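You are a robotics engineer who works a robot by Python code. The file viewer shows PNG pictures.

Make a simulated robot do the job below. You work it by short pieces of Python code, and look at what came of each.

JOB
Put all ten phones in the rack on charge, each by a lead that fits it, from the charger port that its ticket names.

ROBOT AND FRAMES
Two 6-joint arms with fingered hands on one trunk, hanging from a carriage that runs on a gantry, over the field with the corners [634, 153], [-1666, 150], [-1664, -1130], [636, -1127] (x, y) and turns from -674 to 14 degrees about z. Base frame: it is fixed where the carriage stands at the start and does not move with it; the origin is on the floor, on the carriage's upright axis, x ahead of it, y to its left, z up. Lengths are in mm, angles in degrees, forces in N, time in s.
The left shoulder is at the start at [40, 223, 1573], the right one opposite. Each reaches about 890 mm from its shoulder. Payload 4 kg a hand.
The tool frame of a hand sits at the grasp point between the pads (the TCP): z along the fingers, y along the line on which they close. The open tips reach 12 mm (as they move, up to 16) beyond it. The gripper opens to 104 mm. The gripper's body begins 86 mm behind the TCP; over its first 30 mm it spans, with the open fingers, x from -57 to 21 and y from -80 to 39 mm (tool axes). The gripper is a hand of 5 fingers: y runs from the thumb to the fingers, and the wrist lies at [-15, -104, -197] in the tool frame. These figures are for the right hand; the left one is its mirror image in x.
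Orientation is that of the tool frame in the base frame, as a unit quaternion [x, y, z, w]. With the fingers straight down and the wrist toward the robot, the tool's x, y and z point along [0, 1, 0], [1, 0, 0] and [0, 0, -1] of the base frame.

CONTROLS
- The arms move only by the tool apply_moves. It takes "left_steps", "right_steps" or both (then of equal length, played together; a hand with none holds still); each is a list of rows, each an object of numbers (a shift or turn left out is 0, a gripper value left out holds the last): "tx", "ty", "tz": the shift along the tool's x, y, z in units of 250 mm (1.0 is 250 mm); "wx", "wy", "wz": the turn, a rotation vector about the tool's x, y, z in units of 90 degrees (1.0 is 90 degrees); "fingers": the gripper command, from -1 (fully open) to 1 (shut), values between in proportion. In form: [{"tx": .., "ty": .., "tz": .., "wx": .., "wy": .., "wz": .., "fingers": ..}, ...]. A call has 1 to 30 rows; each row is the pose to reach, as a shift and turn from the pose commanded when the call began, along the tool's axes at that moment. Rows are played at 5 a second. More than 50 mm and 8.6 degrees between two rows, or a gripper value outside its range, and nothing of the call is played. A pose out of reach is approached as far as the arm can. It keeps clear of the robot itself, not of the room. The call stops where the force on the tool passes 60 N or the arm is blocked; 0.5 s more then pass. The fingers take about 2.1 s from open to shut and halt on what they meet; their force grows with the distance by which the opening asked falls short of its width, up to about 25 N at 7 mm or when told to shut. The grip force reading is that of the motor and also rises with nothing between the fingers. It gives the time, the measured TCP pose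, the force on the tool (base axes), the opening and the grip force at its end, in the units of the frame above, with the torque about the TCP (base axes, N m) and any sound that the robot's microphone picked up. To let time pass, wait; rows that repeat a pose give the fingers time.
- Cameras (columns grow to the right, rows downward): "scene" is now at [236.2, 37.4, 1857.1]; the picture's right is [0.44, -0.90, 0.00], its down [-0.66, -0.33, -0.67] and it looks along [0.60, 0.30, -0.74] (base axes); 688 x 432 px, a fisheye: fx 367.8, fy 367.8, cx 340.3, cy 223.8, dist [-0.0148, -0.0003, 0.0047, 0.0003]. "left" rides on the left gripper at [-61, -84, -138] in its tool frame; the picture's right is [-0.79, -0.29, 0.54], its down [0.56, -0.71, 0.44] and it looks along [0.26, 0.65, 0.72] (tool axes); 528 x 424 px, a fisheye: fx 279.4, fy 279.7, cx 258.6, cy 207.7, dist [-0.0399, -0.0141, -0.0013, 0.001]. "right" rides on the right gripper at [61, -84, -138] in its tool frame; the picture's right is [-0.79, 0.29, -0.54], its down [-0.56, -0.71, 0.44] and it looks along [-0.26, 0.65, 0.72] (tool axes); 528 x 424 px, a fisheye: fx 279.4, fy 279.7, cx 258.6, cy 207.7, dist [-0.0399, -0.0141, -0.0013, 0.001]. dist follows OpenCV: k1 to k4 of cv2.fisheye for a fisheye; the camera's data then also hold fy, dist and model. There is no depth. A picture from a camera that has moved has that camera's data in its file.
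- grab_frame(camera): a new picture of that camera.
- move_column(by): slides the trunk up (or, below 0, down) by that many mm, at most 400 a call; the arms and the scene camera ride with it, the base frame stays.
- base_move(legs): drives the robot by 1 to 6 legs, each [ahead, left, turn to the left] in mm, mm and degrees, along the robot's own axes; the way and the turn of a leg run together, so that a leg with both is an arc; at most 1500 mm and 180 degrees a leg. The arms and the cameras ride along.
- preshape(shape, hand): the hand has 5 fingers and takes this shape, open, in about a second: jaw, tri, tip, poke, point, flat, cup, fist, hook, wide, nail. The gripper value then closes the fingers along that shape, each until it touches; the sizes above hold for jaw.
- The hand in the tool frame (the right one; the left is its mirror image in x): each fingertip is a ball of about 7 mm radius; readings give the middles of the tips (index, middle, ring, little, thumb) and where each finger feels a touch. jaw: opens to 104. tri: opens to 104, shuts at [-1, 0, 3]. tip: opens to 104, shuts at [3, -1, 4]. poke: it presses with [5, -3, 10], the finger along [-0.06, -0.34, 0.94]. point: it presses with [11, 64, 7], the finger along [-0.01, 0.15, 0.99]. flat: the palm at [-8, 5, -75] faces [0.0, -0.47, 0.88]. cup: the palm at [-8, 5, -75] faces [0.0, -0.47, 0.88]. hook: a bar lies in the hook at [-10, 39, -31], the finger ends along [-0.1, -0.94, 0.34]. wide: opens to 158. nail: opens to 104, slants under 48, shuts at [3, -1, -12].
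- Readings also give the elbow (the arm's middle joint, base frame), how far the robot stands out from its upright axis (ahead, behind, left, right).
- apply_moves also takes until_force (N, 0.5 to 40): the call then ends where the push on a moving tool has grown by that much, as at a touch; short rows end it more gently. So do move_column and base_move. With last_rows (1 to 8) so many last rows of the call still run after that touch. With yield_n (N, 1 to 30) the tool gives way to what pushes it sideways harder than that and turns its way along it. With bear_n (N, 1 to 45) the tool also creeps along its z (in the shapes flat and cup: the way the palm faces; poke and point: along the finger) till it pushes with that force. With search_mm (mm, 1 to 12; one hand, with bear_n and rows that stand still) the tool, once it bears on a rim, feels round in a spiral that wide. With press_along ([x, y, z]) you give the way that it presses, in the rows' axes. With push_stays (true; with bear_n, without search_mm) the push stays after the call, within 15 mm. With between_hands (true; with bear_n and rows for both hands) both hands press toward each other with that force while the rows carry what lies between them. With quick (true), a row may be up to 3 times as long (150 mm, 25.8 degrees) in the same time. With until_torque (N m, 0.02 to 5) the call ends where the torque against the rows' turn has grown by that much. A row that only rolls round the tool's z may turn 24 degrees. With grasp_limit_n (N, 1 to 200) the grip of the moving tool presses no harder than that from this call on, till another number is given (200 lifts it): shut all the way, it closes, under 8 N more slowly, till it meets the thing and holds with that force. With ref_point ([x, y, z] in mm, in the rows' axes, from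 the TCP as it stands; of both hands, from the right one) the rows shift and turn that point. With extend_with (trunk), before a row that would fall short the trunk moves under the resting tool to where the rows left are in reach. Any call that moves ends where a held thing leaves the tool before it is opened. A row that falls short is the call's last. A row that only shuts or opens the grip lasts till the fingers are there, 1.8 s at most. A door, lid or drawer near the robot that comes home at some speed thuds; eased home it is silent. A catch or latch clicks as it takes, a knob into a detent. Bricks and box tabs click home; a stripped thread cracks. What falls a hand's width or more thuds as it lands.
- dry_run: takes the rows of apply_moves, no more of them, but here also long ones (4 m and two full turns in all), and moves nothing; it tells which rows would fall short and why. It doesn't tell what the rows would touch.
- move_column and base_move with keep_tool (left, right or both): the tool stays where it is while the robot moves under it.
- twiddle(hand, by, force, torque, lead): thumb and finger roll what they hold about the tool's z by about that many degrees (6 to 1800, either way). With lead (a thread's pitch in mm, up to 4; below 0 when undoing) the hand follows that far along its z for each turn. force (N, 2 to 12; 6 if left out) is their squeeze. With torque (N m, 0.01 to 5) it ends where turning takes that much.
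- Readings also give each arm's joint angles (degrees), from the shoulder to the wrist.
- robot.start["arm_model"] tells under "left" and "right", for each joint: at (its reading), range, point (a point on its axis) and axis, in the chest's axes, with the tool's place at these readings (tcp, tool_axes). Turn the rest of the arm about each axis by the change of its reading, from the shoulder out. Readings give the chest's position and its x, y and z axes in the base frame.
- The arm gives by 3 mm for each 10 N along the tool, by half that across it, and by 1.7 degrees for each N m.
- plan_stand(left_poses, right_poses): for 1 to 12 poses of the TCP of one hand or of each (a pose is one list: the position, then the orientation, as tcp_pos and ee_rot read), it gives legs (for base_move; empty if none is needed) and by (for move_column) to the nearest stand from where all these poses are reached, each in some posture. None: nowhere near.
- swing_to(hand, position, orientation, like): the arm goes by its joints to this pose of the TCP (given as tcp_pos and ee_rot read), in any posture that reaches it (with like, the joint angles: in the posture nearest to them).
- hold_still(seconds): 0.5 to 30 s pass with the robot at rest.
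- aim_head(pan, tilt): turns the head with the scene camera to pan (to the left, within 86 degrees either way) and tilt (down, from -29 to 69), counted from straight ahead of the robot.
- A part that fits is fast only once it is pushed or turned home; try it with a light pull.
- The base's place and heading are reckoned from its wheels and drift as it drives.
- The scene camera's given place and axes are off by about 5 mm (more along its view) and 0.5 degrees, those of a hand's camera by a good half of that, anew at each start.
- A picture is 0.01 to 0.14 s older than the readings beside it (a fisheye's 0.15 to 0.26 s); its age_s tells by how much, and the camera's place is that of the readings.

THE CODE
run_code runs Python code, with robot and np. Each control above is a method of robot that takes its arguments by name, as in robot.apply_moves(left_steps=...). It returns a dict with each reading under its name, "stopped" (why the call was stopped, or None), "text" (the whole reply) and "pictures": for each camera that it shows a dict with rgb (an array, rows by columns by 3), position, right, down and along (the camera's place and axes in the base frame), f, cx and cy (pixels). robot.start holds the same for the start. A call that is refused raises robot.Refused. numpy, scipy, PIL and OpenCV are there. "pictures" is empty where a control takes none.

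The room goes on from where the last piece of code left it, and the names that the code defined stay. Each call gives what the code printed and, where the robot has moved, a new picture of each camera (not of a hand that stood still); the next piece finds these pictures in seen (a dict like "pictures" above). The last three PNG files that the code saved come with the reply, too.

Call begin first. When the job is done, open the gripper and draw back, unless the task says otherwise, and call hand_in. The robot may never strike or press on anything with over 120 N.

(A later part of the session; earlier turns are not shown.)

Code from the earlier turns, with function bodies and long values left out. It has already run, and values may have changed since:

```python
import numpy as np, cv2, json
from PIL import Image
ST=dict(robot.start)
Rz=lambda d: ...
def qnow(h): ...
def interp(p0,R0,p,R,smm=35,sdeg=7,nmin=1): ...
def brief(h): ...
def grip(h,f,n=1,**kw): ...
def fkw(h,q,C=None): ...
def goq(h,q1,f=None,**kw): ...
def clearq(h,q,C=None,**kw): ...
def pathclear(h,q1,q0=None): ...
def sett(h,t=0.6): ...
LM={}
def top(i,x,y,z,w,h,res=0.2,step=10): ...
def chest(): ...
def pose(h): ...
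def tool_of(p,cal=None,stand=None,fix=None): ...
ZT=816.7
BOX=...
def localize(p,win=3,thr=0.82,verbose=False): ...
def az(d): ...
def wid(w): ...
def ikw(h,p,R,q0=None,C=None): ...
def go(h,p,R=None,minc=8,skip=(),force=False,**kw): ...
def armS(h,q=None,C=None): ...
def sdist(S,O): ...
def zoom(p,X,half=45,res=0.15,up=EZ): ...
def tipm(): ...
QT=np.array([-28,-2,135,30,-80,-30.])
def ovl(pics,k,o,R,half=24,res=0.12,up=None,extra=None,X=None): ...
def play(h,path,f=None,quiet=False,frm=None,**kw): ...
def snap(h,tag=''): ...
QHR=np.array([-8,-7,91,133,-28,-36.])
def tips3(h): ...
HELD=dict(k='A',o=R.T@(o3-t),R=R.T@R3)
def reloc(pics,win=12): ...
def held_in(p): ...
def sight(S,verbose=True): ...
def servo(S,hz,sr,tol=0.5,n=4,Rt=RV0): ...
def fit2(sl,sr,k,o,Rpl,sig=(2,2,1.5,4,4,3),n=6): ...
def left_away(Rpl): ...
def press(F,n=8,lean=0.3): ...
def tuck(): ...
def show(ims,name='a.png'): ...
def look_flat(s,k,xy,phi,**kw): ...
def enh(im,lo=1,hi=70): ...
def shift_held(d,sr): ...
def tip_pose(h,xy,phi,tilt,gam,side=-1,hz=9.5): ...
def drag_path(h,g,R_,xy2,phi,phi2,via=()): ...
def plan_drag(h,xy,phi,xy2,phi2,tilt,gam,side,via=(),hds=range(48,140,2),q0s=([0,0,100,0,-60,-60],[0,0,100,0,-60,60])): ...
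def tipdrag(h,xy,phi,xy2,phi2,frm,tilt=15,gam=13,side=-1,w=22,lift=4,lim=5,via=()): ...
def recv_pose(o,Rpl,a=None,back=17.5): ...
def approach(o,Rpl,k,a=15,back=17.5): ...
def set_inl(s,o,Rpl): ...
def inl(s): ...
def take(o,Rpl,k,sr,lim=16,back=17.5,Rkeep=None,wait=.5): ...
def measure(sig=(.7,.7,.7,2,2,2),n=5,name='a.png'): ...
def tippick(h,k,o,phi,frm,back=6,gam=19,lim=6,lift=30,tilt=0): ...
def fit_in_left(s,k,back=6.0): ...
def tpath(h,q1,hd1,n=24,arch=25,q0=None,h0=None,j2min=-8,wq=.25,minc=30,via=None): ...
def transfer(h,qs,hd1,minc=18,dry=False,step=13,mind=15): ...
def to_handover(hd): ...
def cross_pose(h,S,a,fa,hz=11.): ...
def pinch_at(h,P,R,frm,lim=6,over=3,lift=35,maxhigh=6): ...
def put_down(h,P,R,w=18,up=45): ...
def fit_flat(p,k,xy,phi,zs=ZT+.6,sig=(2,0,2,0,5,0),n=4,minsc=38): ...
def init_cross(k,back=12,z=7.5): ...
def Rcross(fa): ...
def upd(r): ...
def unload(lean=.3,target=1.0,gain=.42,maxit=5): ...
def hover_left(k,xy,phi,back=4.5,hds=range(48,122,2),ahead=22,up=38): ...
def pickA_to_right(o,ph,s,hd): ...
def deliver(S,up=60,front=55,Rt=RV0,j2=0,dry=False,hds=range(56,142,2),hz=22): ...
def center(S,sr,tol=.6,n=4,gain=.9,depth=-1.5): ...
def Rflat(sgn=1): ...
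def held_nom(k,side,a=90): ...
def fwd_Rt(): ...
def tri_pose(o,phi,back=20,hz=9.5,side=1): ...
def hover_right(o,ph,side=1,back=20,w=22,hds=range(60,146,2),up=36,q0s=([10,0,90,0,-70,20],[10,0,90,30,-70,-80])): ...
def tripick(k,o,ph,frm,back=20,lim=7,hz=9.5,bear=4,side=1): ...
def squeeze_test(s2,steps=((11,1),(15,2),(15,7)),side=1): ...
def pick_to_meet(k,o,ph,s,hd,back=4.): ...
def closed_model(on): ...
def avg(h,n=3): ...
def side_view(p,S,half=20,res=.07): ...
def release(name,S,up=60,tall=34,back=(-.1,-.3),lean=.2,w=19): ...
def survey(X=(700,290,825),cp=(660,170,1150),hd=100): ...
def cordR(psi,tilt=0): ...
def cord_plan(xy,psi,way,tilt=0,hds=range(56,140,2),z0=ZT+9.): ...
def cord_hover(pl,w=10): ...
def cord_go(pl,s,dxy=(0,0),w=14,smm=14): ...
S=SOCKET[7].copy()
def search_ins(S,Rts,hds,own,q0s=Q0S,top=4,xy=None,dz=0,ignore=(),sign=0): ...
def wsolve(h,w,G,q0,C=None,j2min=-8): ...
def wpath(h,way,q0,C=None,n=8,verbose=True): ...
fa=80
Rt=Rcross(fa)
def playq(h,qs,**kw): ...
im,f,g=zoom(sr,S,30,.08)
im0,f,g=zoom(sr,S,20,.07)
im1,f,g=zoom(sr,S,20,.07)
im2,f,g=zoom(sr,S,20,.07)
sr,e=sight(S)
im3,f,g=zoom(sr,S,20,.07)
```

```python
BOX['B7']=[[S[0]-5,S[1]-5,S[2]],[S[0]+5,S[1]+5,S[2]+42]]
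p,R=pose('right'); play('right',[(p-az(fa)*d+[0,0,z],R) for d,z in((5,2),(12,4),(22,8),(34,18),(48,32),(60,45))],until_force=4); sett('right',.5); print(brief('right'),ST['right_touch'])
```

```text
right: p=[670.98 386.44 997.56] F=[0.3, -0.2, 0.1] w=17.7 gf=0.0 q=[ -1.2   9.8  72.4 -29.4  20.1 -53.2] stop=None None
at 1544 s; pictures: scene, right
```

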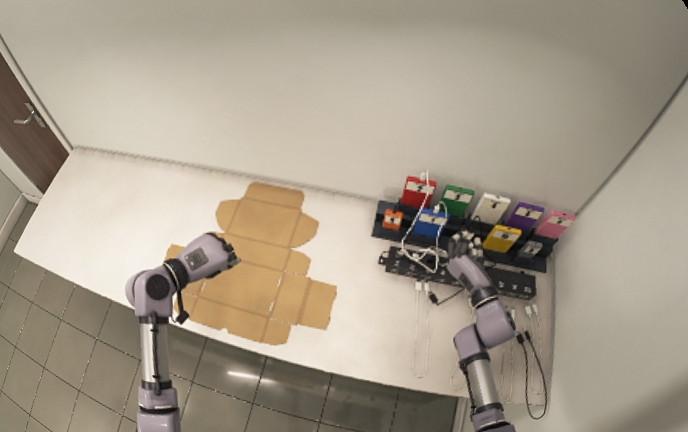

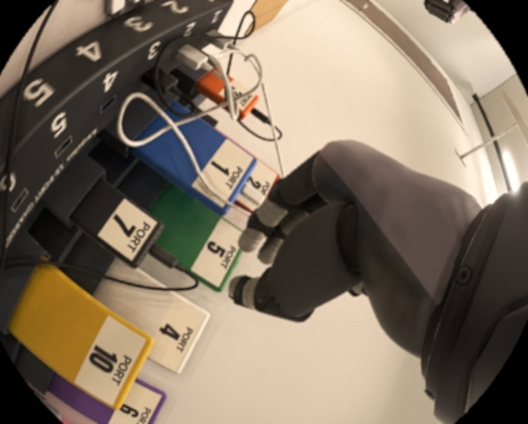

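```python
qs=wpath('right',[((-29.5,10,-53),(682,355,1012)),((-29.5,-25,-53),(690,290,1020)),((-10,-80,-10),(710,250,1070))],qnow('right'),n=5,verbose=False)
print(min(clearq('right',q)[0] for q in qs),min(q[1] for q in qs))
playq('right',qs)
r=upd(robot.move_column(by=float(1383-chest()[0][2]))); print(chest()[0])
s=survey(); print(brief('right'))
Image.fromarray(top(s,700,250,ZT+3,400,340,0.4,50)).save('a.png')
```

```text
(48, 'B7', 'i0') -4.353423931673152
 q [ -4.    4.  125.2 -10.4 -79.9 -10.4] aim [ -5.   4. 126. -10. -80. -10.]
[ 521.01 -270.29 1383.8 ]
look right q [  7.   0. 119.  -4. -90.   9.] tcp [ 717.  254. 1010.] cam [ 660.  170. 1150.] pix [175. 275.] [(155, 'chg', 'i0')]
 plan [[674, 266, 1021], [750, 238, 1021], [717, 254, 1010]] (107, 'table', 't0') 391 j2 0
stand [-0.34 -0.54  0.04] n [11] rms 0.36
right: p=[ 719.66  253.89 1009.87] F=[0.4, 1.1, -0.2] w=17.7 gf=0.1 q=[  7.4   0.5 119.3  -4.5 -89.8   8.7] stop=None
at 1557 s; pictures: scene, right, left, a.png
```

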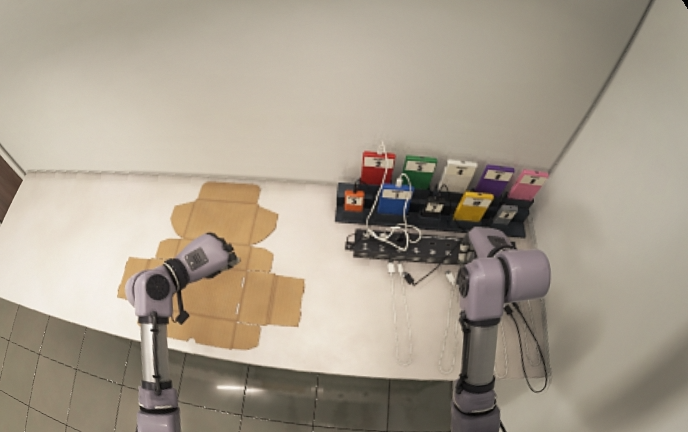

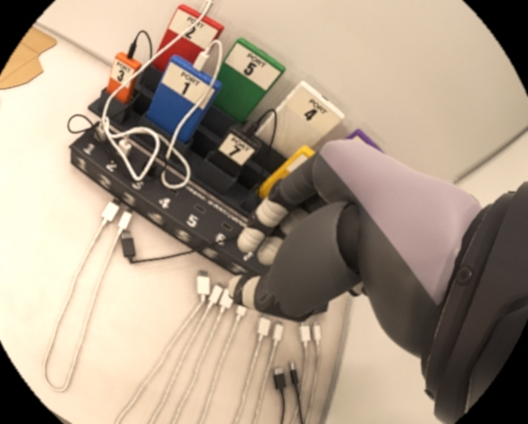

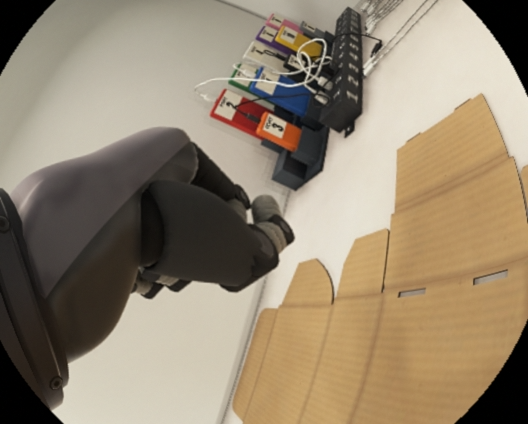

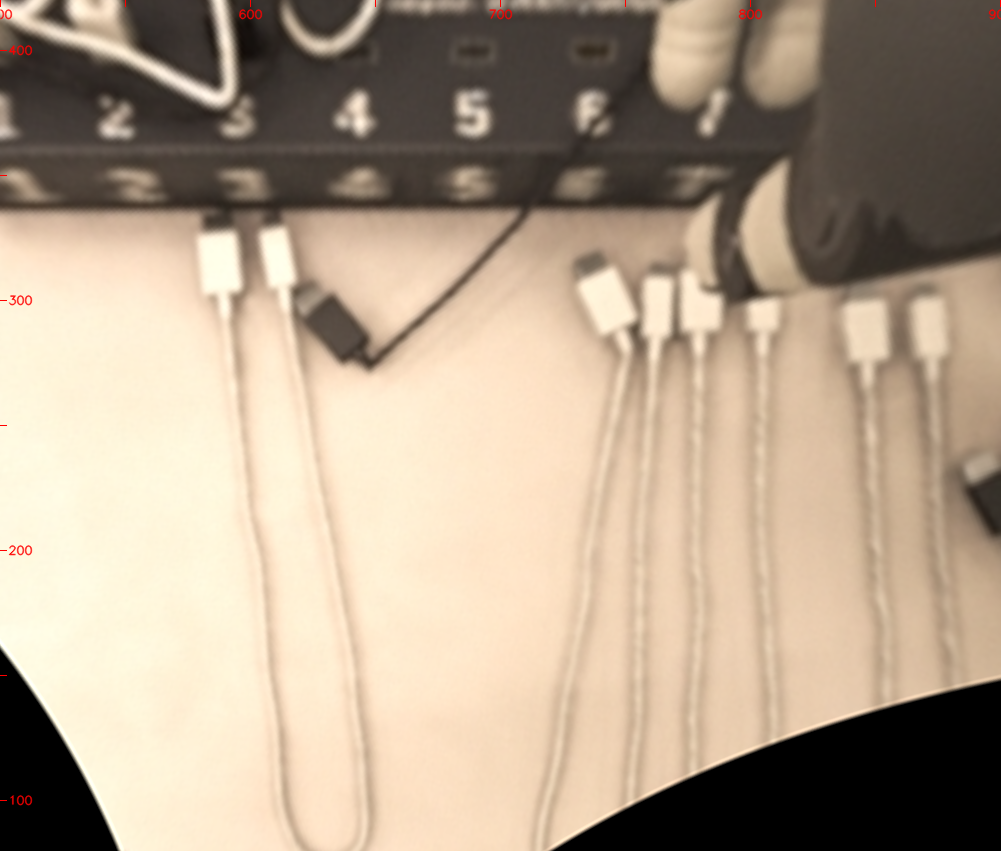

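```python
o,ph,R2=look_flat(s,'A',(634,290),132,sig=(3,0,3,0,6,0),minsc=20)
xy=(o-az(ph)*15)[:2]
for side,tilt in((1,0),(-1,15),(-1,25)):
    print(side,tilt); pl=plan_drag('right',xy,ph,(555,235),135,tilt,13,side,via=[(630,270,25),(570,238,25)])
```

```text
flat A [628.5 295.2 821.2] 127.4 [ 1.48 -3.67 -4.55] [56.4 56.4 55.9 55.9]
1 0
 drag plan (np.float64(104.27929834632437), 128, array([ -1.,  -7.,  96., -44., -97.,  91.])) [  -1.    9.   95.  -28. -102.   99.] {'E': np.float64(0.2), 'j2': -6, 'mg': 16, 'cl': (24, 'chg', 'i2'), 'q': array([ -1.,  -6.,  88., -43., -91.,  97.])}
-1 15
 drag plan (np.float64(69.01983478260247), 106, array([  15.,    3.,   89.,   47., -100., -101.])) [  18.   16.   82.   57.  -93. -100.] {'E': np.float64(0.3), 'j2': 3, 'mg': 18, 'cl': (28, 'chg', 'l'), 'q': array([  16.,    3.,   81.,   45.,  -94., -107.])}
-1 25
 drag plan (np.float64(40.69092645513775), 104, array([  12.,    4.,   92.,   52.,  -94., -108.])) [  15.   16.   85.   62.  -87. -107.] {'E': np.float64(0.3), 'j2': 3, 'mg': 24, 'cl': (37, 'chg', 't2'), 'q': array([  13.,    3.,   83.,   51.,  -89., -115.])}
at 1557 s; pictures: a.png
```

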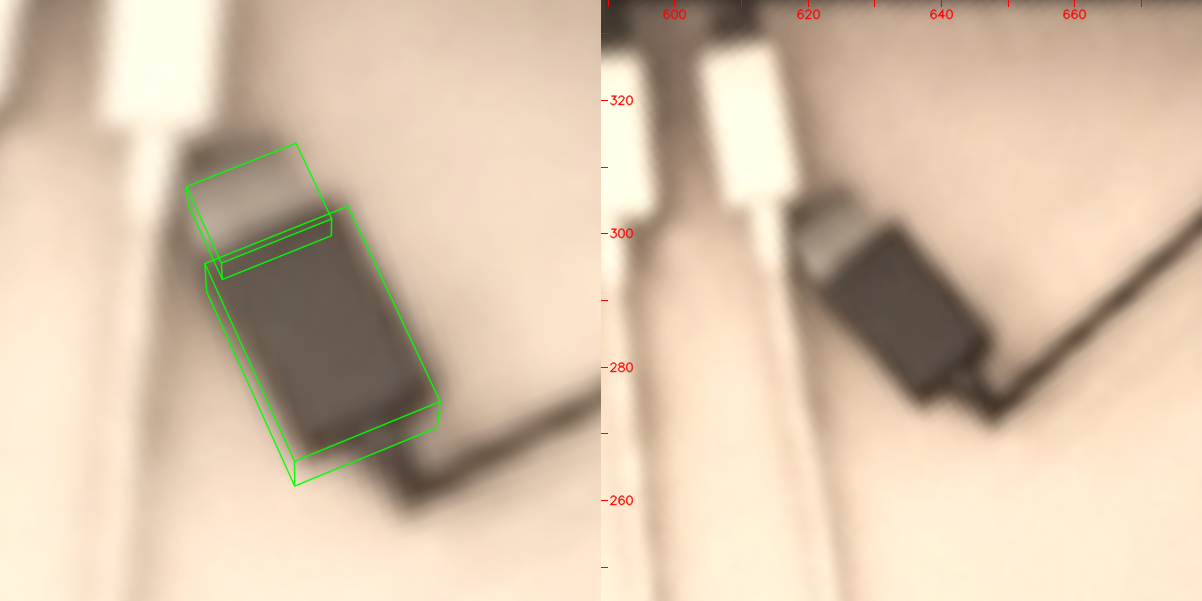

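```python
def drag_hover(pl,w=24):
    hd,q,P,R=pl
    if ST['right_shape']!='tip': upd(robot.preshape(shape='tip',hand='right'))
    grip('right',wid(w),2,grasp_limit_n=5); transfer('right',tpath('right',q,hd,arch=20),hd,step=25); sett('right',.6); s=snap('right')
    if not reloc([s]): reloc([s,snap('left')])
    return s
s=drag_hover(pl); show([top(s,635,288,ZT+5,90,90,.12,10)])
```

```text
plan [[697, 266, 964], [659, 276, 964], [636, 284, 876]] (38, 'chg', 't0') 367 j2 0
RELOC FAILED
stand [-2.02 -0.52  0.02] n [4, 2] rms 0.28
at 1567 s; pictures: scene, right, left, a.png
```

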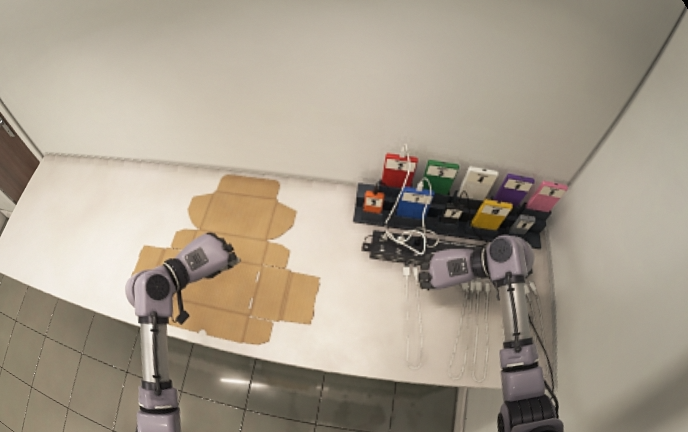

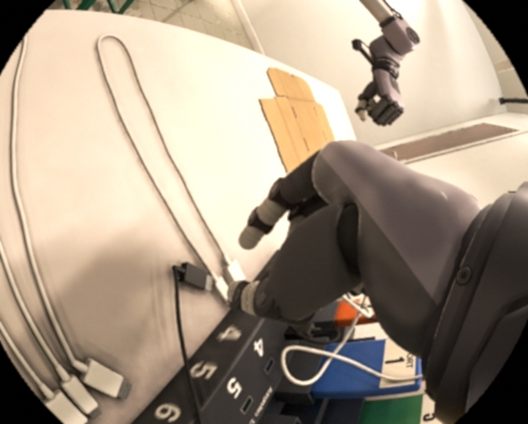

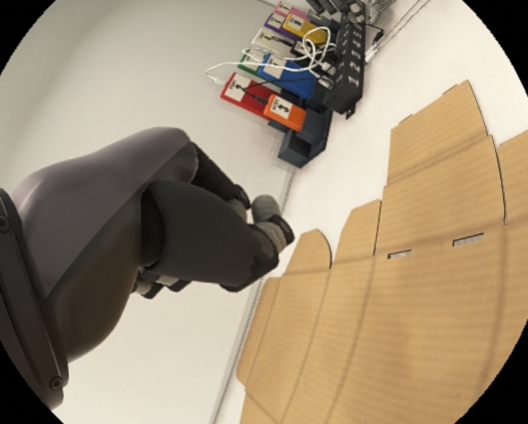

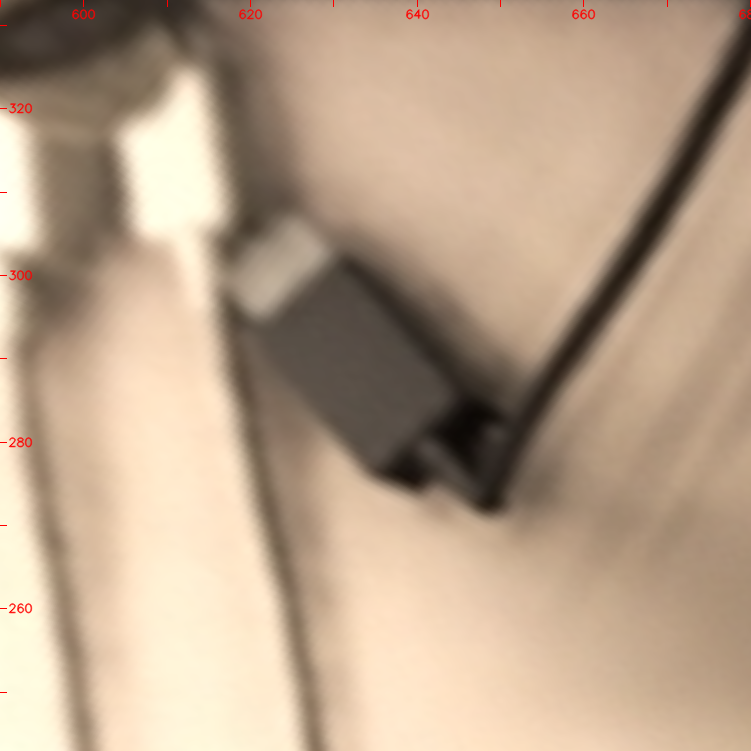

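```python
grip('right',wid(21),2)
s1=tipdrag('right',(638.3,284.3),130,(555,235),140,tool_of(s),tilt=25,gam=13,side=-1,w=24,via=[(632,268,25),(570,238,25)])
sett('right',.6); s=snap('right'); localize(s,3); show([zoom(s1,tool_of(s1)[0],40,.15)[0],top(s,570,240,ZT+5,140,140,.25,20)])
```

```text
down [ 0.57  1.63 -0.65] True [None, None, None, None, [3.5, -22.1, 11.6]]
 shut 13.6 4.8 ([[5.4, 10.8, 4.2], [-0.6, -13.0, 1.8]], [[5.4, 7.2, 5.5], [1.9, -9.0, 4.6]])
 at 7.2 [0.7, -0.7, 4.3] [[5.3, 3.0, 5.1], [2.2, -8.9, 8.7]]
at 1580 s; pictures: scene, right, a.png
```

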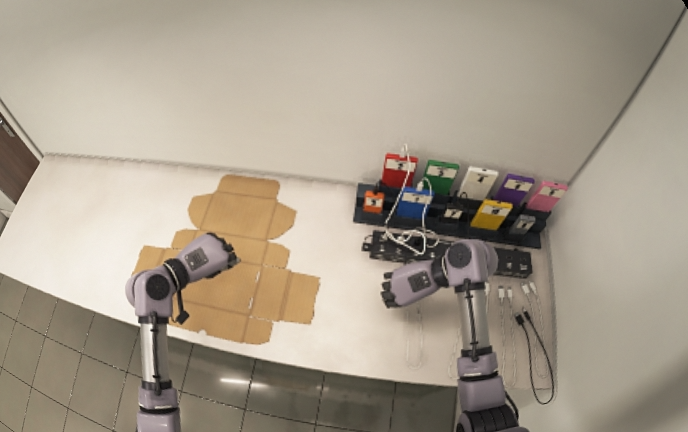

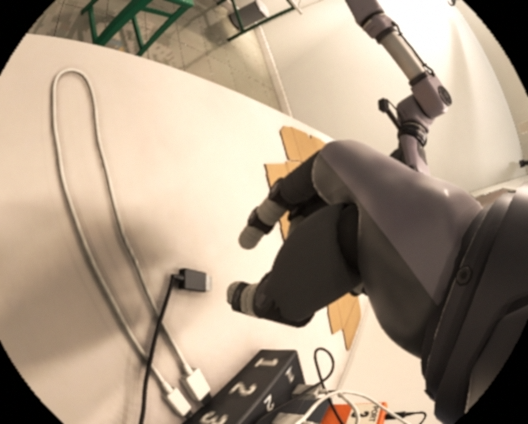

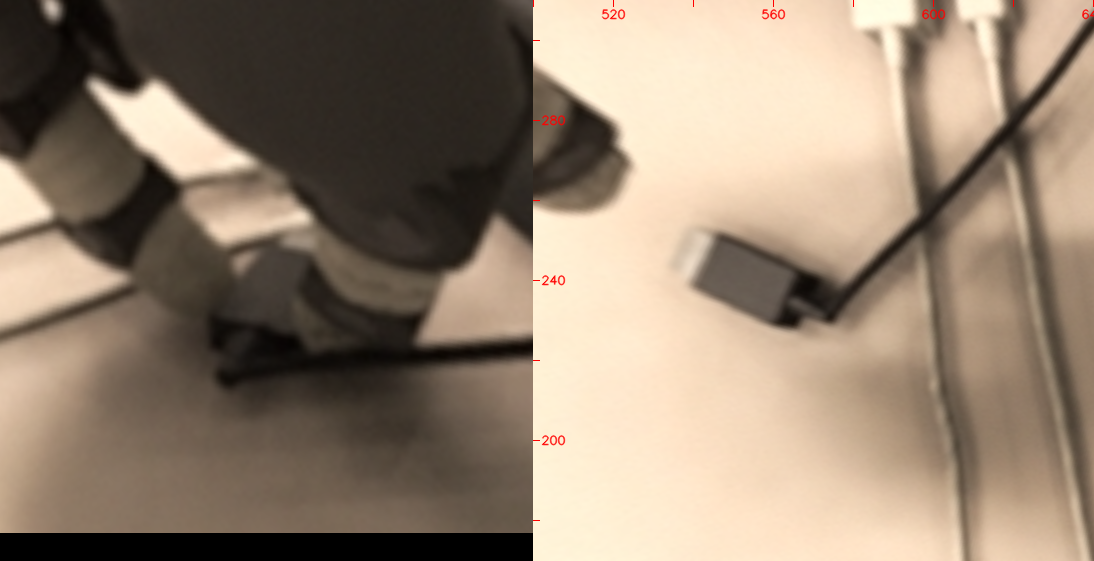

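```python
o,ph,R2=fit_flat(s,'A',(555,240),157,sig=(3,0,3,0,6,0),minsc=20); xy=(o-az(ph)*11.25)[:2]
p,R=pose('right'); go('right',p+[30,-10,70],R); print(pathclear('right',QT)); tuck()
s=hover_left('A',xy,ph); o,ph,R2=look_flat(s,'A',xy,ph,sig=(3,0,3,0,6,0),minsc=25)
```

```text
flat A [545.97 244.64 821.2 ] 154.6 [-0.28 -1.11 -2.41] [82.5 82.4 82.4 55.7]
short right 3.5 0.2
(71, 'table', 't0')
 heading (np.float64(5.738179448734655), 48, array([-14.,   6., 106., -15., -60.,  35.])) [(18, 'table', 'm'), (41, 'chg', 'i2'), (73, 'A2', 'i2')] [(20, 'table', 'i0'), (44, 'chg', 'i2'), (64, 'A2', 'i2')]
 plan [[158, 191, 940], [324, 283, 940], [272, 215, 935], [440, 269, 935], [385, 237, 911], [554, 254, 911], [526, 254, 894]] (63, 'side', 'wrist') 344 j2 7
stand [ 1.94 -1.66  0.02] n [6, 2] rms 0.41
 flat A [544.69 244.52 821.2 ] 153.1 [ 0.94  1.1  -1.48] [96.3 95.9 93.3 93.3]
at 1600 s; pictures: scene, right, left, a.png
```

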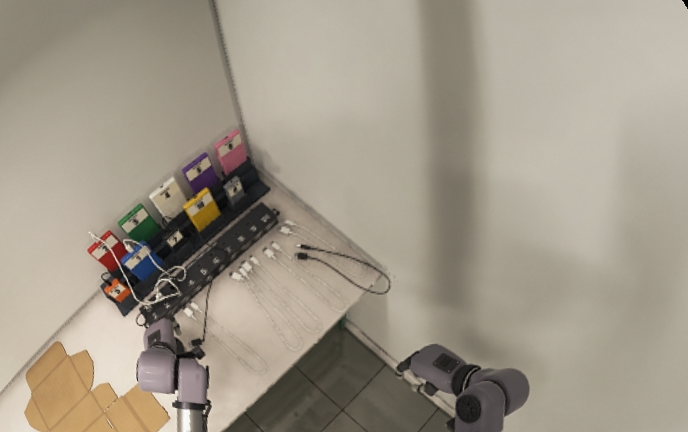

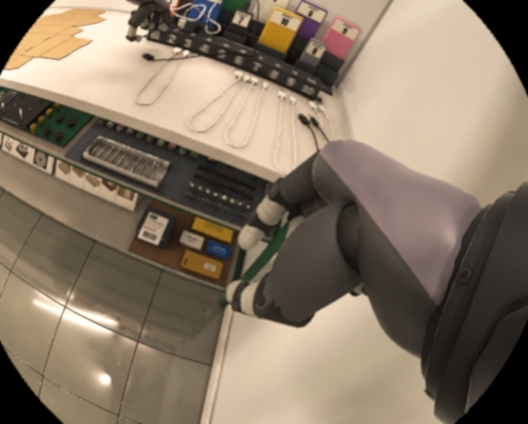

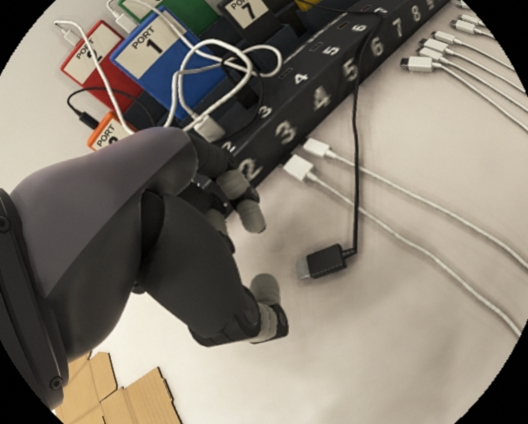

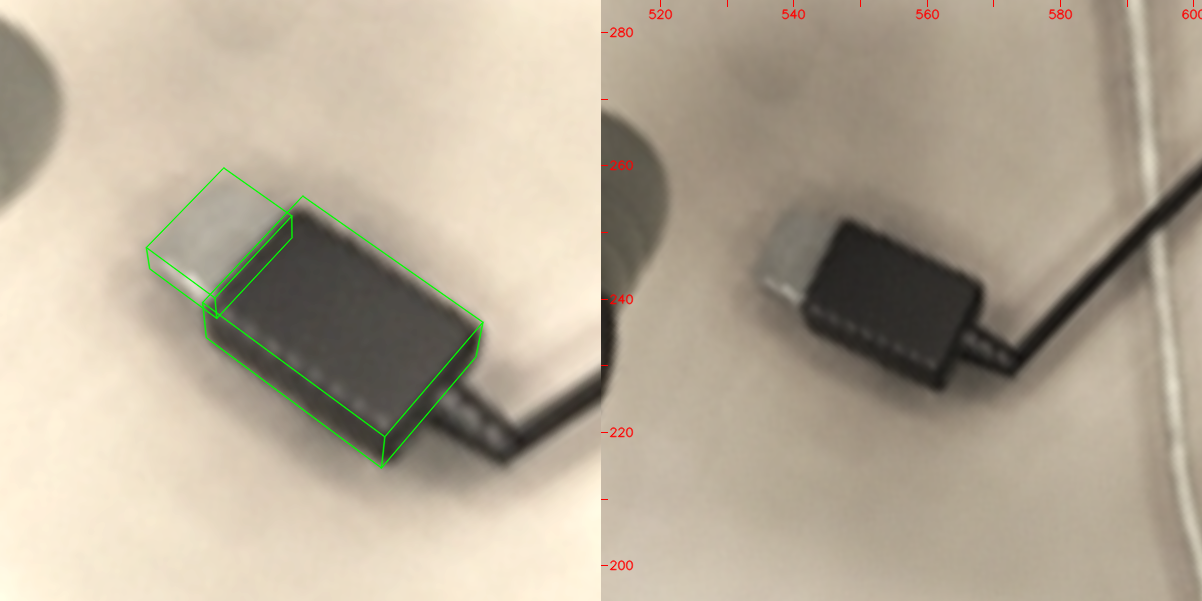

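```python
R2=pickA_to_right(o,ph,s,86)
```

```text
down [-0.19  1.07  1.34] True None
 shut 11.8 5.0 ([[-7.2, 9.8, -12.2], [0.5, -16.4, -13.5]], [[-5.1, 5.0, -11.4], [-2.7, -10.9, -11.0]]) []
 lift 11.3 5.1 ([[-7.2, 9.8, -12.2], [-0.4, -15.5, -13.3]], [[-5.4, 4.8, -11.5], [-0.9, -9.9, -13.5]])
 plan [[612, 243, 922], [497, 250, 922], [627, 244, 977], [512, 254, 977], [640, 243, 1010], [524, 256, 1010], [588, 253, 1020]] (47, 'table', 'wrist') 155 j2 -7
left: p=[ 588.67  253.44 1020.39] F=[-0.5, 0.0, 0.4] w=11.6 gf=4.7 q=[   4.2   -7.3   79.7  126.6  -59.6 -148.6] stop=None ([[-7.2, 9.8, -12.2], [-1.2, -16.1, -14.0]], [[-6.0, 5.3, -12.0], [-2.5, -10.0, -13.5]])
stand [ 0.24 -0.07  0.12] n [5, 7] rms 0.33
 inleft [ 1.03 -0.22 -2.31  0.51 -1.3  -0.81] [103.1 103.  102.8 102.8]
 square [   4.   -8.   80.  128.  -57. -148.   -7.   -7.   94.  125.  -26.  -29.] [0.63 5.69 2.76]
 approach [ -8.  -7.  93. 126. -26. -30.] 0.1 (54, 'table', 'wrist') 43 4
 fix [-0.08  0.01 -0.29 -0.11  0.12 -0.02] [-0.27  0.66  0.53  0.02 -0.08  0.07]
 off [-0.83  0.38 -0.47] None ([[-7.2, 9.8, -12.2], [-0.7, -15.4, -14.6]], [[-6.0, 5.3, -12.5], [-1.7, -10.3, -13.1]])
 fit2 [-0.79 -0.83  0.2  -0.5   1.75 -5.31] [139.1 139.  138.9 127.7]
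[-0.54 -0.77  0.19]
 closed 0.4 7.9 ([[5.6, 8.6, 5.2], [-10.1, 8.8, 3.2], [-1.1, -9.4, 4.0]], [[4.7, 4.2, 5.0], [-8.7, 3.5, 3.6], [-0.5, -4.0, 4.1]])
 held 0.3 19.4 ([[6.2, 9.3, 4.7], [-10.1, 7.0, 4.2], [0.6, -9.0, 3.8]], [[5.2, 4.6, 5.1], [-9.0, 3.0, 2.3], [0.3, -4.9, 4.1]])
 fit2 [  1.71   0.37   1.49  -2.87   1.41 -11.58] [130.8 126.2 126.  123. ]
 HELD [ 1.73 -1.35 22.53] [ 0.23 -0.05  0.97] [-0.95  0.2   0.23] tip [ 3.8  -1.77 31.28]
at 1643 s; pictures: scene, right, left, b.png, a.png
```

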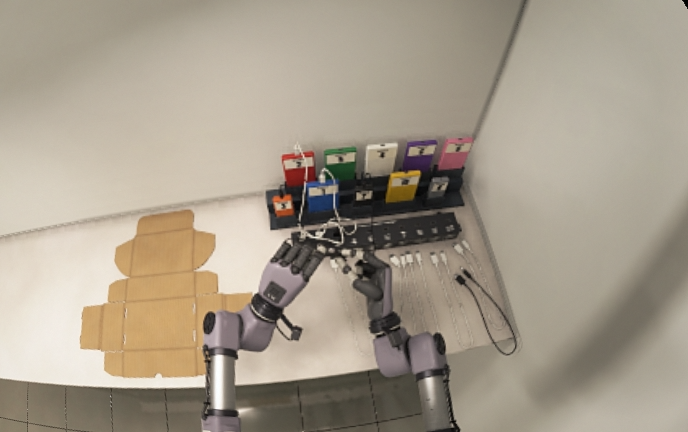

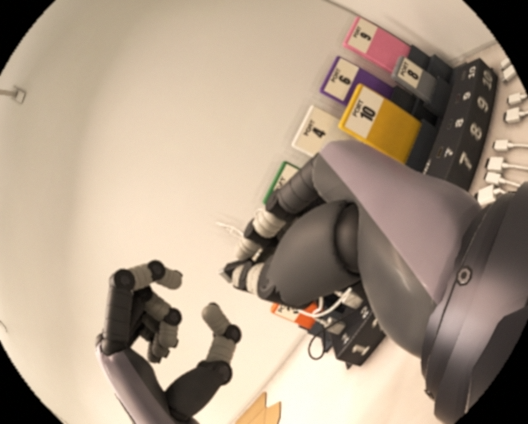

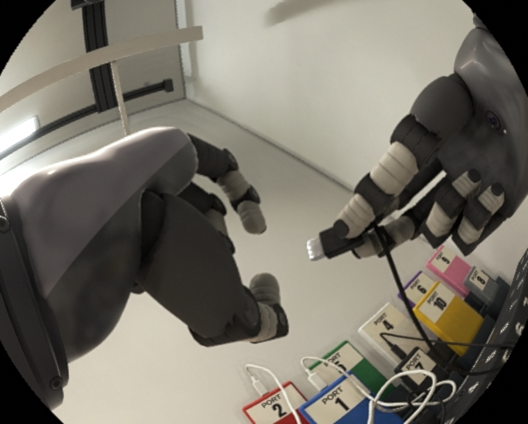

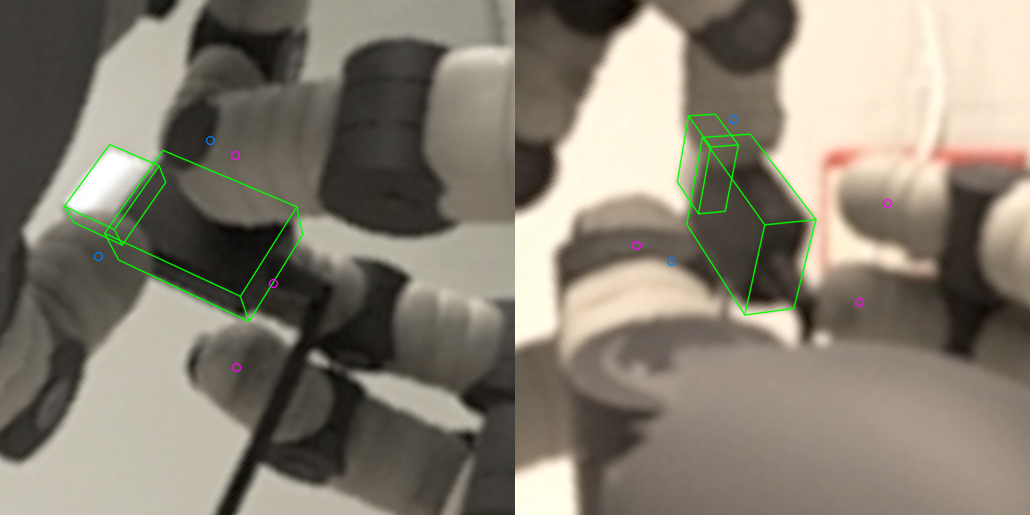

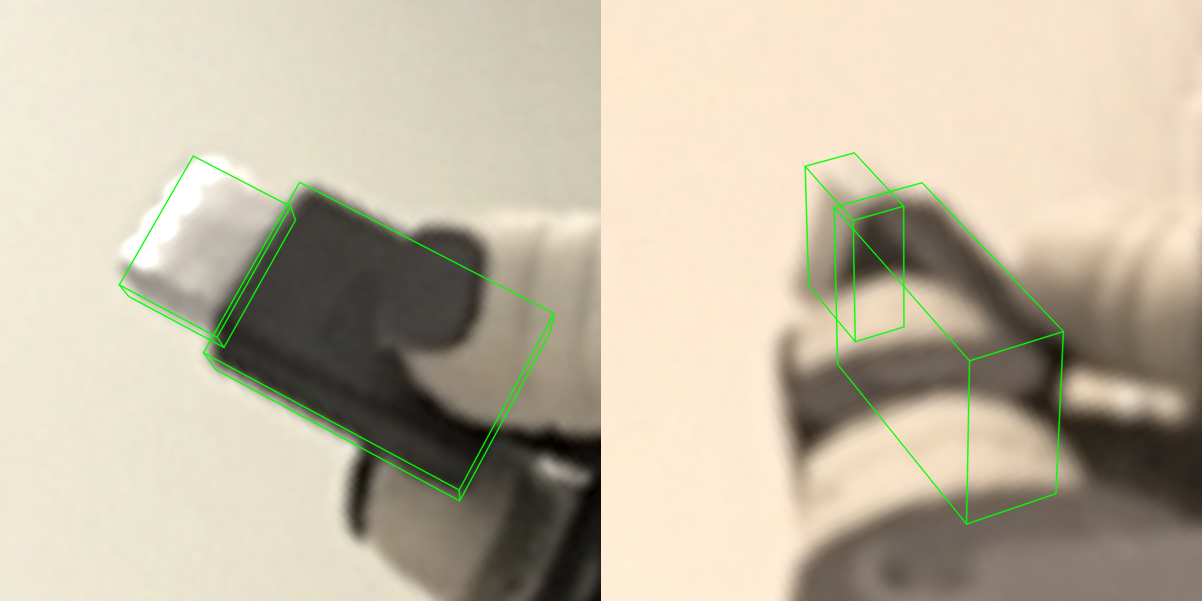

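```python
T=[]
for i in range(3): sett('right',.5); T.append(np.array(ST['right_fingertips'])[[0,1,4]])
print(np.mean(T,0))
sl=avg('left',3) if False else snap('left'); sr=snap('right'); localize(sl,4); localize(sr,4)
o_,R_=held_in(sr); t,R=tool_of(sr); ims=[]
for d in(0,10,20):
    Ri=R_@Rz(d); o3,R3=fit2(sl,sr,'A',o_,Ri,(1,1,1,2,3,3),n=5); print(d,R.T@(o3-t),(R.T@R3)[:,2],(R.T@R3)[:,0]); ims.append(np.vstack([ovl([p],'A',o3,R3,18,.08,X=o3-R3[:,2]*2) for p in(sl,sr)]))
show(ims)
```

```text
[[  6.2   9.3   4.7]
 [-10.1   7.    4.2]
 [  0.6  -9.    3.8]]
 fit2 [-0.07 -0.11  0.11 -0.43  0.11 -2.25] [142.6 142.1 142.1 142.1]
0 [ 1.81 -1.31 22.63] [ 0.23 -0.05  0.97] [-0.94  0.24  0.23]
 fit2 [ -0.02   0.04   0.    -0.12   0.25 -10.09] [135.1 135.1 135.1 135.1]
10 [ 1.72 -1.41 22.54] [ 0.23 -0.05  0.97] [-0.95  0.2   0.23]
 fit2 [-0.18  0.44 -0.07 -0.13  0.75 -2.57] [131.2 130.7 130.7 130.7]
20 [ 1.85 -1.79 22.41] [ 0.22 -0.05  0.97] [-0.97 -0.1   0.21]
at 1645 s; pictures: scene, a.png
```

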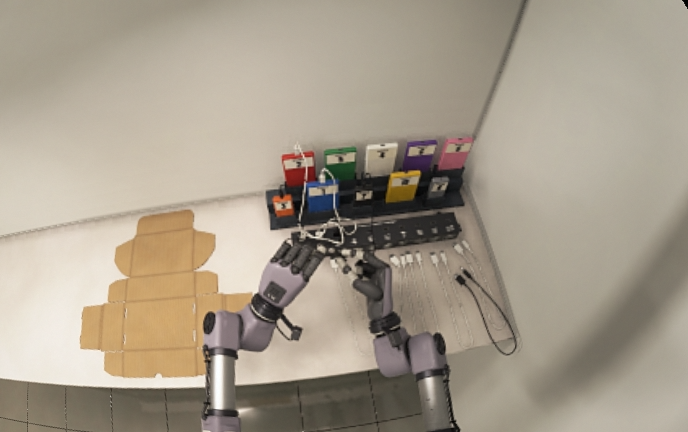

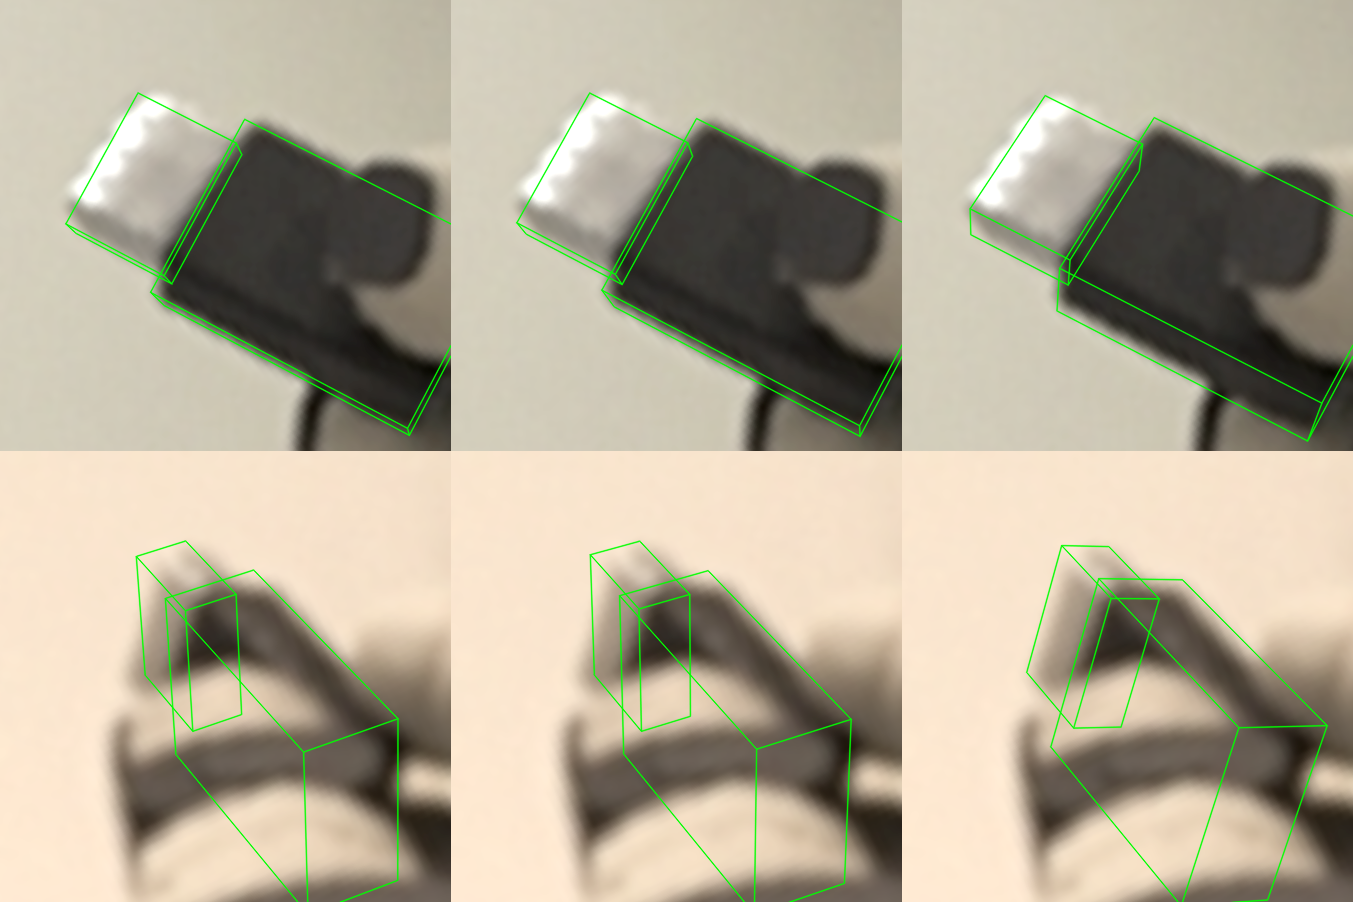

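```python
HELD.update(o=R.T@(o3-t)+[0,.3,0],R=R.T@R3); print(HELD,tipm())
left_away(R2); S=LM['p7'][0].copy(); print(S)
sr=deliver(S)
show([enh(zoom(sr,S+[0,0,10],35,.1)[0]),ovl([sr],'A',*held_in(sr),24,.08)])
```

```text
{'k': 'A', 'o': array([ 1.85, -1.49, 22.41]), 'R': array([[-0.97,  0.09,  0.22],
       [-0.1 , -0.99, -0.05],
       [ 0.21, -0.07,  0.97]])} [ 3.8  -1.95 31.18]
[770.27 372.68 858.52]
 heading (np.float64(4.0), 98, array([ 13.,   1., 102., -11., -75.,  -3.]))
 plan [[737, 264, 998], [624, 296, 998], [767, 318, 981]] (50, 'side', 'wrist') 194 j2 -6
stand [-0.29 -0.64  0.09] n [14] rms 0.39
 tip-socket [-0.72  0.05 21.99] tilt [-0.03  0.29 -0.15]
right: p=[767.75 373.37 911.79] F=[0.5, 0.3, -0.5] w=0.3 gf=13.9 q=[ 19.8   2.   80.  -11.1 -59.8   0.6] stop=None ([[6.4, 8.5, 4.3], [-10.4, 6.9, 3.0], [0.2, -7.2, 3.3]], [[2.5, 5.5, 5.2], [-7.6, 2.7, 3.2], [-2.1, -3.3, 4.2]])
at 1659 s; pictures: scene, right, left, a.png
```

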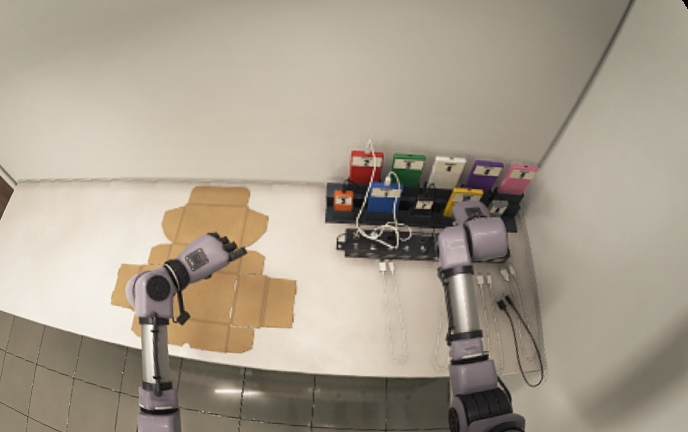

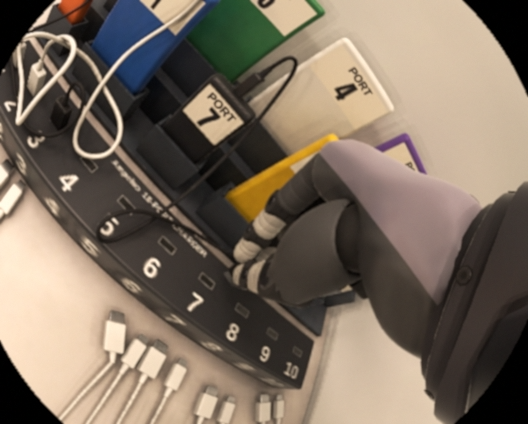

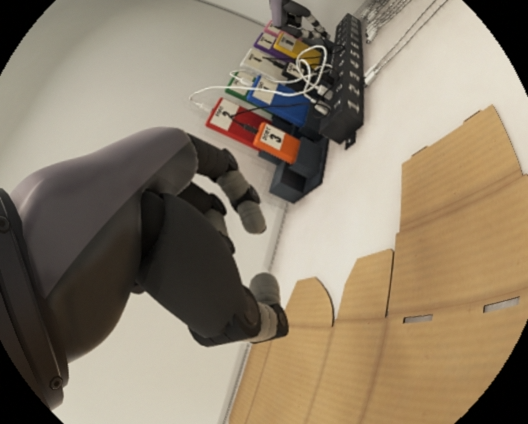

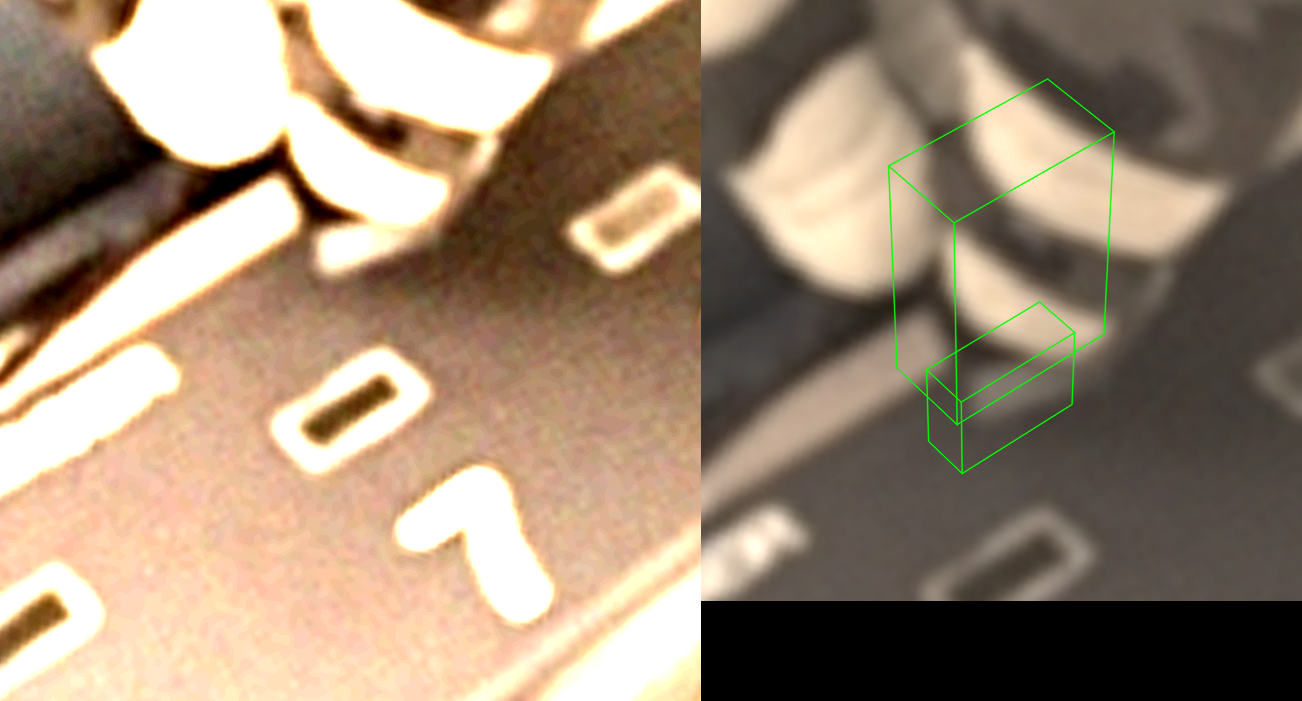

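```python
p,R=pose('right'); play('right',interp(p,R,p+[-20,-40,25],R,smm=12)+interp(p+[-20,-40,25],R,np.array([700,270,p[2]+20]),R,smm=15)); sett('right',.6); sr=snap('right'); localize(sr,3)
print(brief('right'),tips3('right'))
show([zoom(sr,held_in(sr)[0],24,.08)[0],ovl([sr],'A',*held_in(sr),24,.08)])
```

```text
Traceback (most recent call last):
  File "code258", line 1, in <module>
    p,R=pose('right'); play('right',interp(p,R,p+[-20,-40,25],R,smm=12)+interp(p+[-20,-40,25],R,np.array([700,270,p[2]+20]),R,smm=15)); sett('right',.6); sr=snap('right'); localize(sr,3)
                       ~~~~^^^^^^^^^^^^^^^^^^^^^^^^^^^^^^^^^^^^^^^^^^^^^^^^^^^^^^^^^^^^^^^^^^^^^^^^^^^^^^^^^^^^^^^^^^^^^^^^^^^^^^^^^^^
  File "code58", line 9, in play
    if any('out of reach' in l for l in t): raise Short(str(t))
                                            ^^^^^^^^^^^^^^^^^^^
Short: ["right hand out of reach, approached as far as the arm can: row 11 (row 11: the arm would meet the robot's body; short by 3.0 mm and 0.0 degrees)"]
at 1662 s; pictures: scene, right
```

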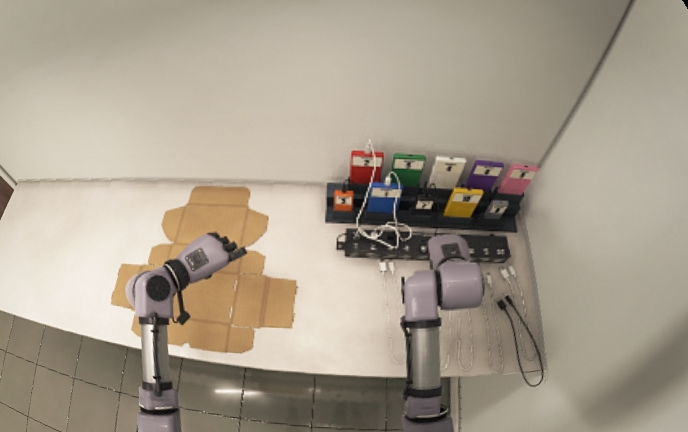

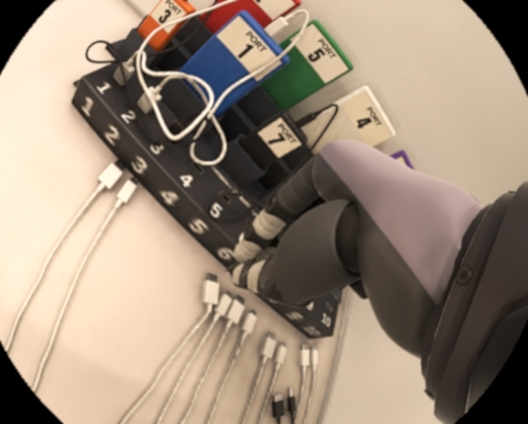

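```python
sett('right',.6); sr=snap('right'); localize(sr,3)
print(brief('right'),tips3('right'))
show([zoom(sr,held_in(sr)[0],24,.08)[0],ovl([sr],'A',*held_in(sr),24,.08)])
transfer('right',tpath('right',QHR,86,arch=10,j2min=-12),86,dry=True)
```

```text
right: p=[699.81 271.97 932.69] F=[-0.1, -1.1, 0.3] w=0.3 gf=13.5 q=[  5.7 -12.1 101.9 -23.3 -66.8  -3.5] stop=None ([[6.4, 8.5, 4.3], [-10.4, 6.9, 3.0], [0.2, -7.2, 3.3]], [[2.5, 7.1, 5.0], [-8.6, 2.9, 2.2], [-1.5, -3.7, 4.1]])
 plan [[590, 266, 982], [700, 240, 982], [595, 234, 1010]] (47, 'table', 'wrist') 191 j2 -12
at 1662 s; pictures: scene, a.png
```

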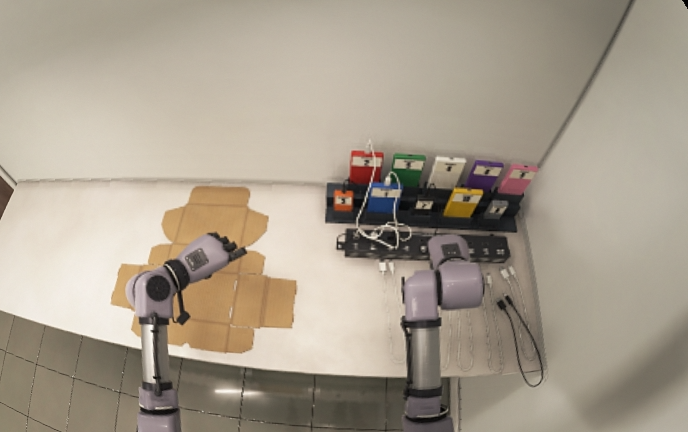

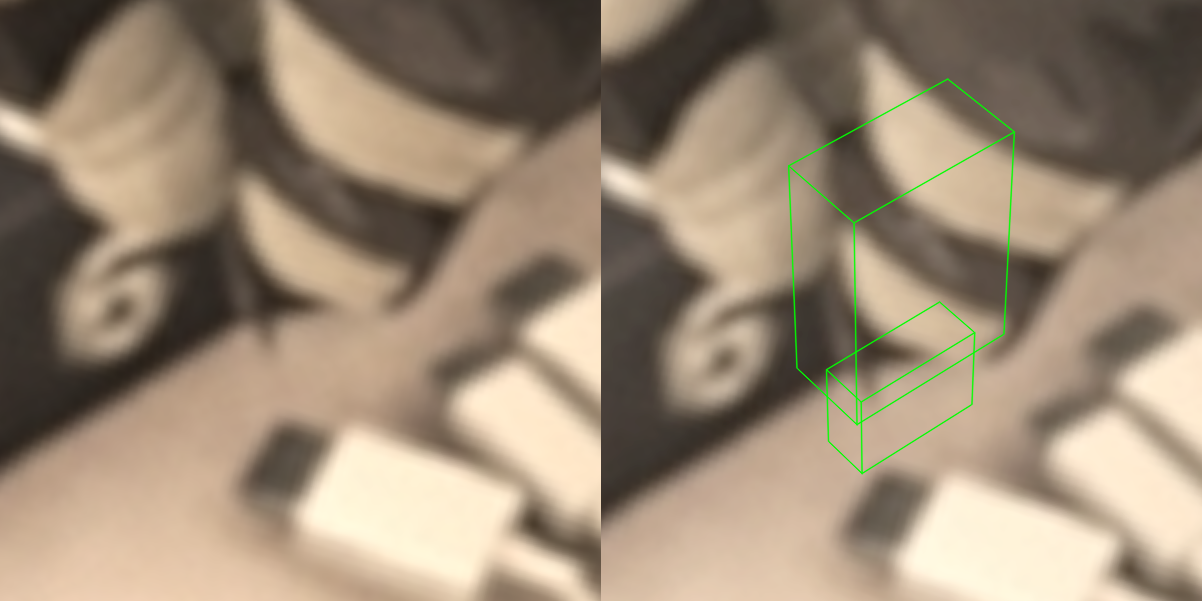

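```python
transfer('right',tpath('right',QHR,86,arch=10,j2min=-12),86)
# left camera to its measuring place, 35 mm back from the handover
qm=np.array([4,-8,80,128,-57,-148.]); pL,RL,_=fkw('left',qm); o_,R_=held_in(snap('right')); qL,e=ikw('left',pL+R_[:,2]*40+R_[:,1]*18,RL,qm)
print(np.round(qL),e,pathclear('left',qL),min(sdist(armS('left',qnow('left')+(qL-qnow('left'))*t),armS('right')).min() for t in np.linspace(0,1,12)))
goq('left',qL); sett('left',.6); sl=snap('left'); sr=snap('right'); reloc([sl,sr]); print(tips3('right'),brief('right'))
show([ovl([p],'A',*held_in(sr),24,.08,X=held_in(sr)[0]) for p in(sl,sr)])
```

```text
plan [[590, 266, 982], [700, 240, 982], [595, 234, 1010]] (47, 'table', 'wrist') 191 j2 -12
[   3.   -4.   87.  129.  -54. -142.] 0.06175404649433491 (77, 'table', 'wrist') 32.439210529754135
stand [-0.14 -0.31  0.06] n [4, 8] rms 0.24
([[6.5, 6.4, 4.0], [-10.9, 7.0, 4.3], [0.2, -7.2, 3.3]], [[2.1, 4.4, 4.0], [-8.4, 3.5, 2.6], [-1.9, -1.8, 3.7]]) right: p=[ 596.75  235.35 1010.9 ] F=[-0.4, 0.2, -1.3] w=0.3 gf=13.5 q=[ -7.8  -7.1  91.6 132.  -27.6 -35.2] stop=None
at 1673 s; pictures: scene, right, left, a.png
```

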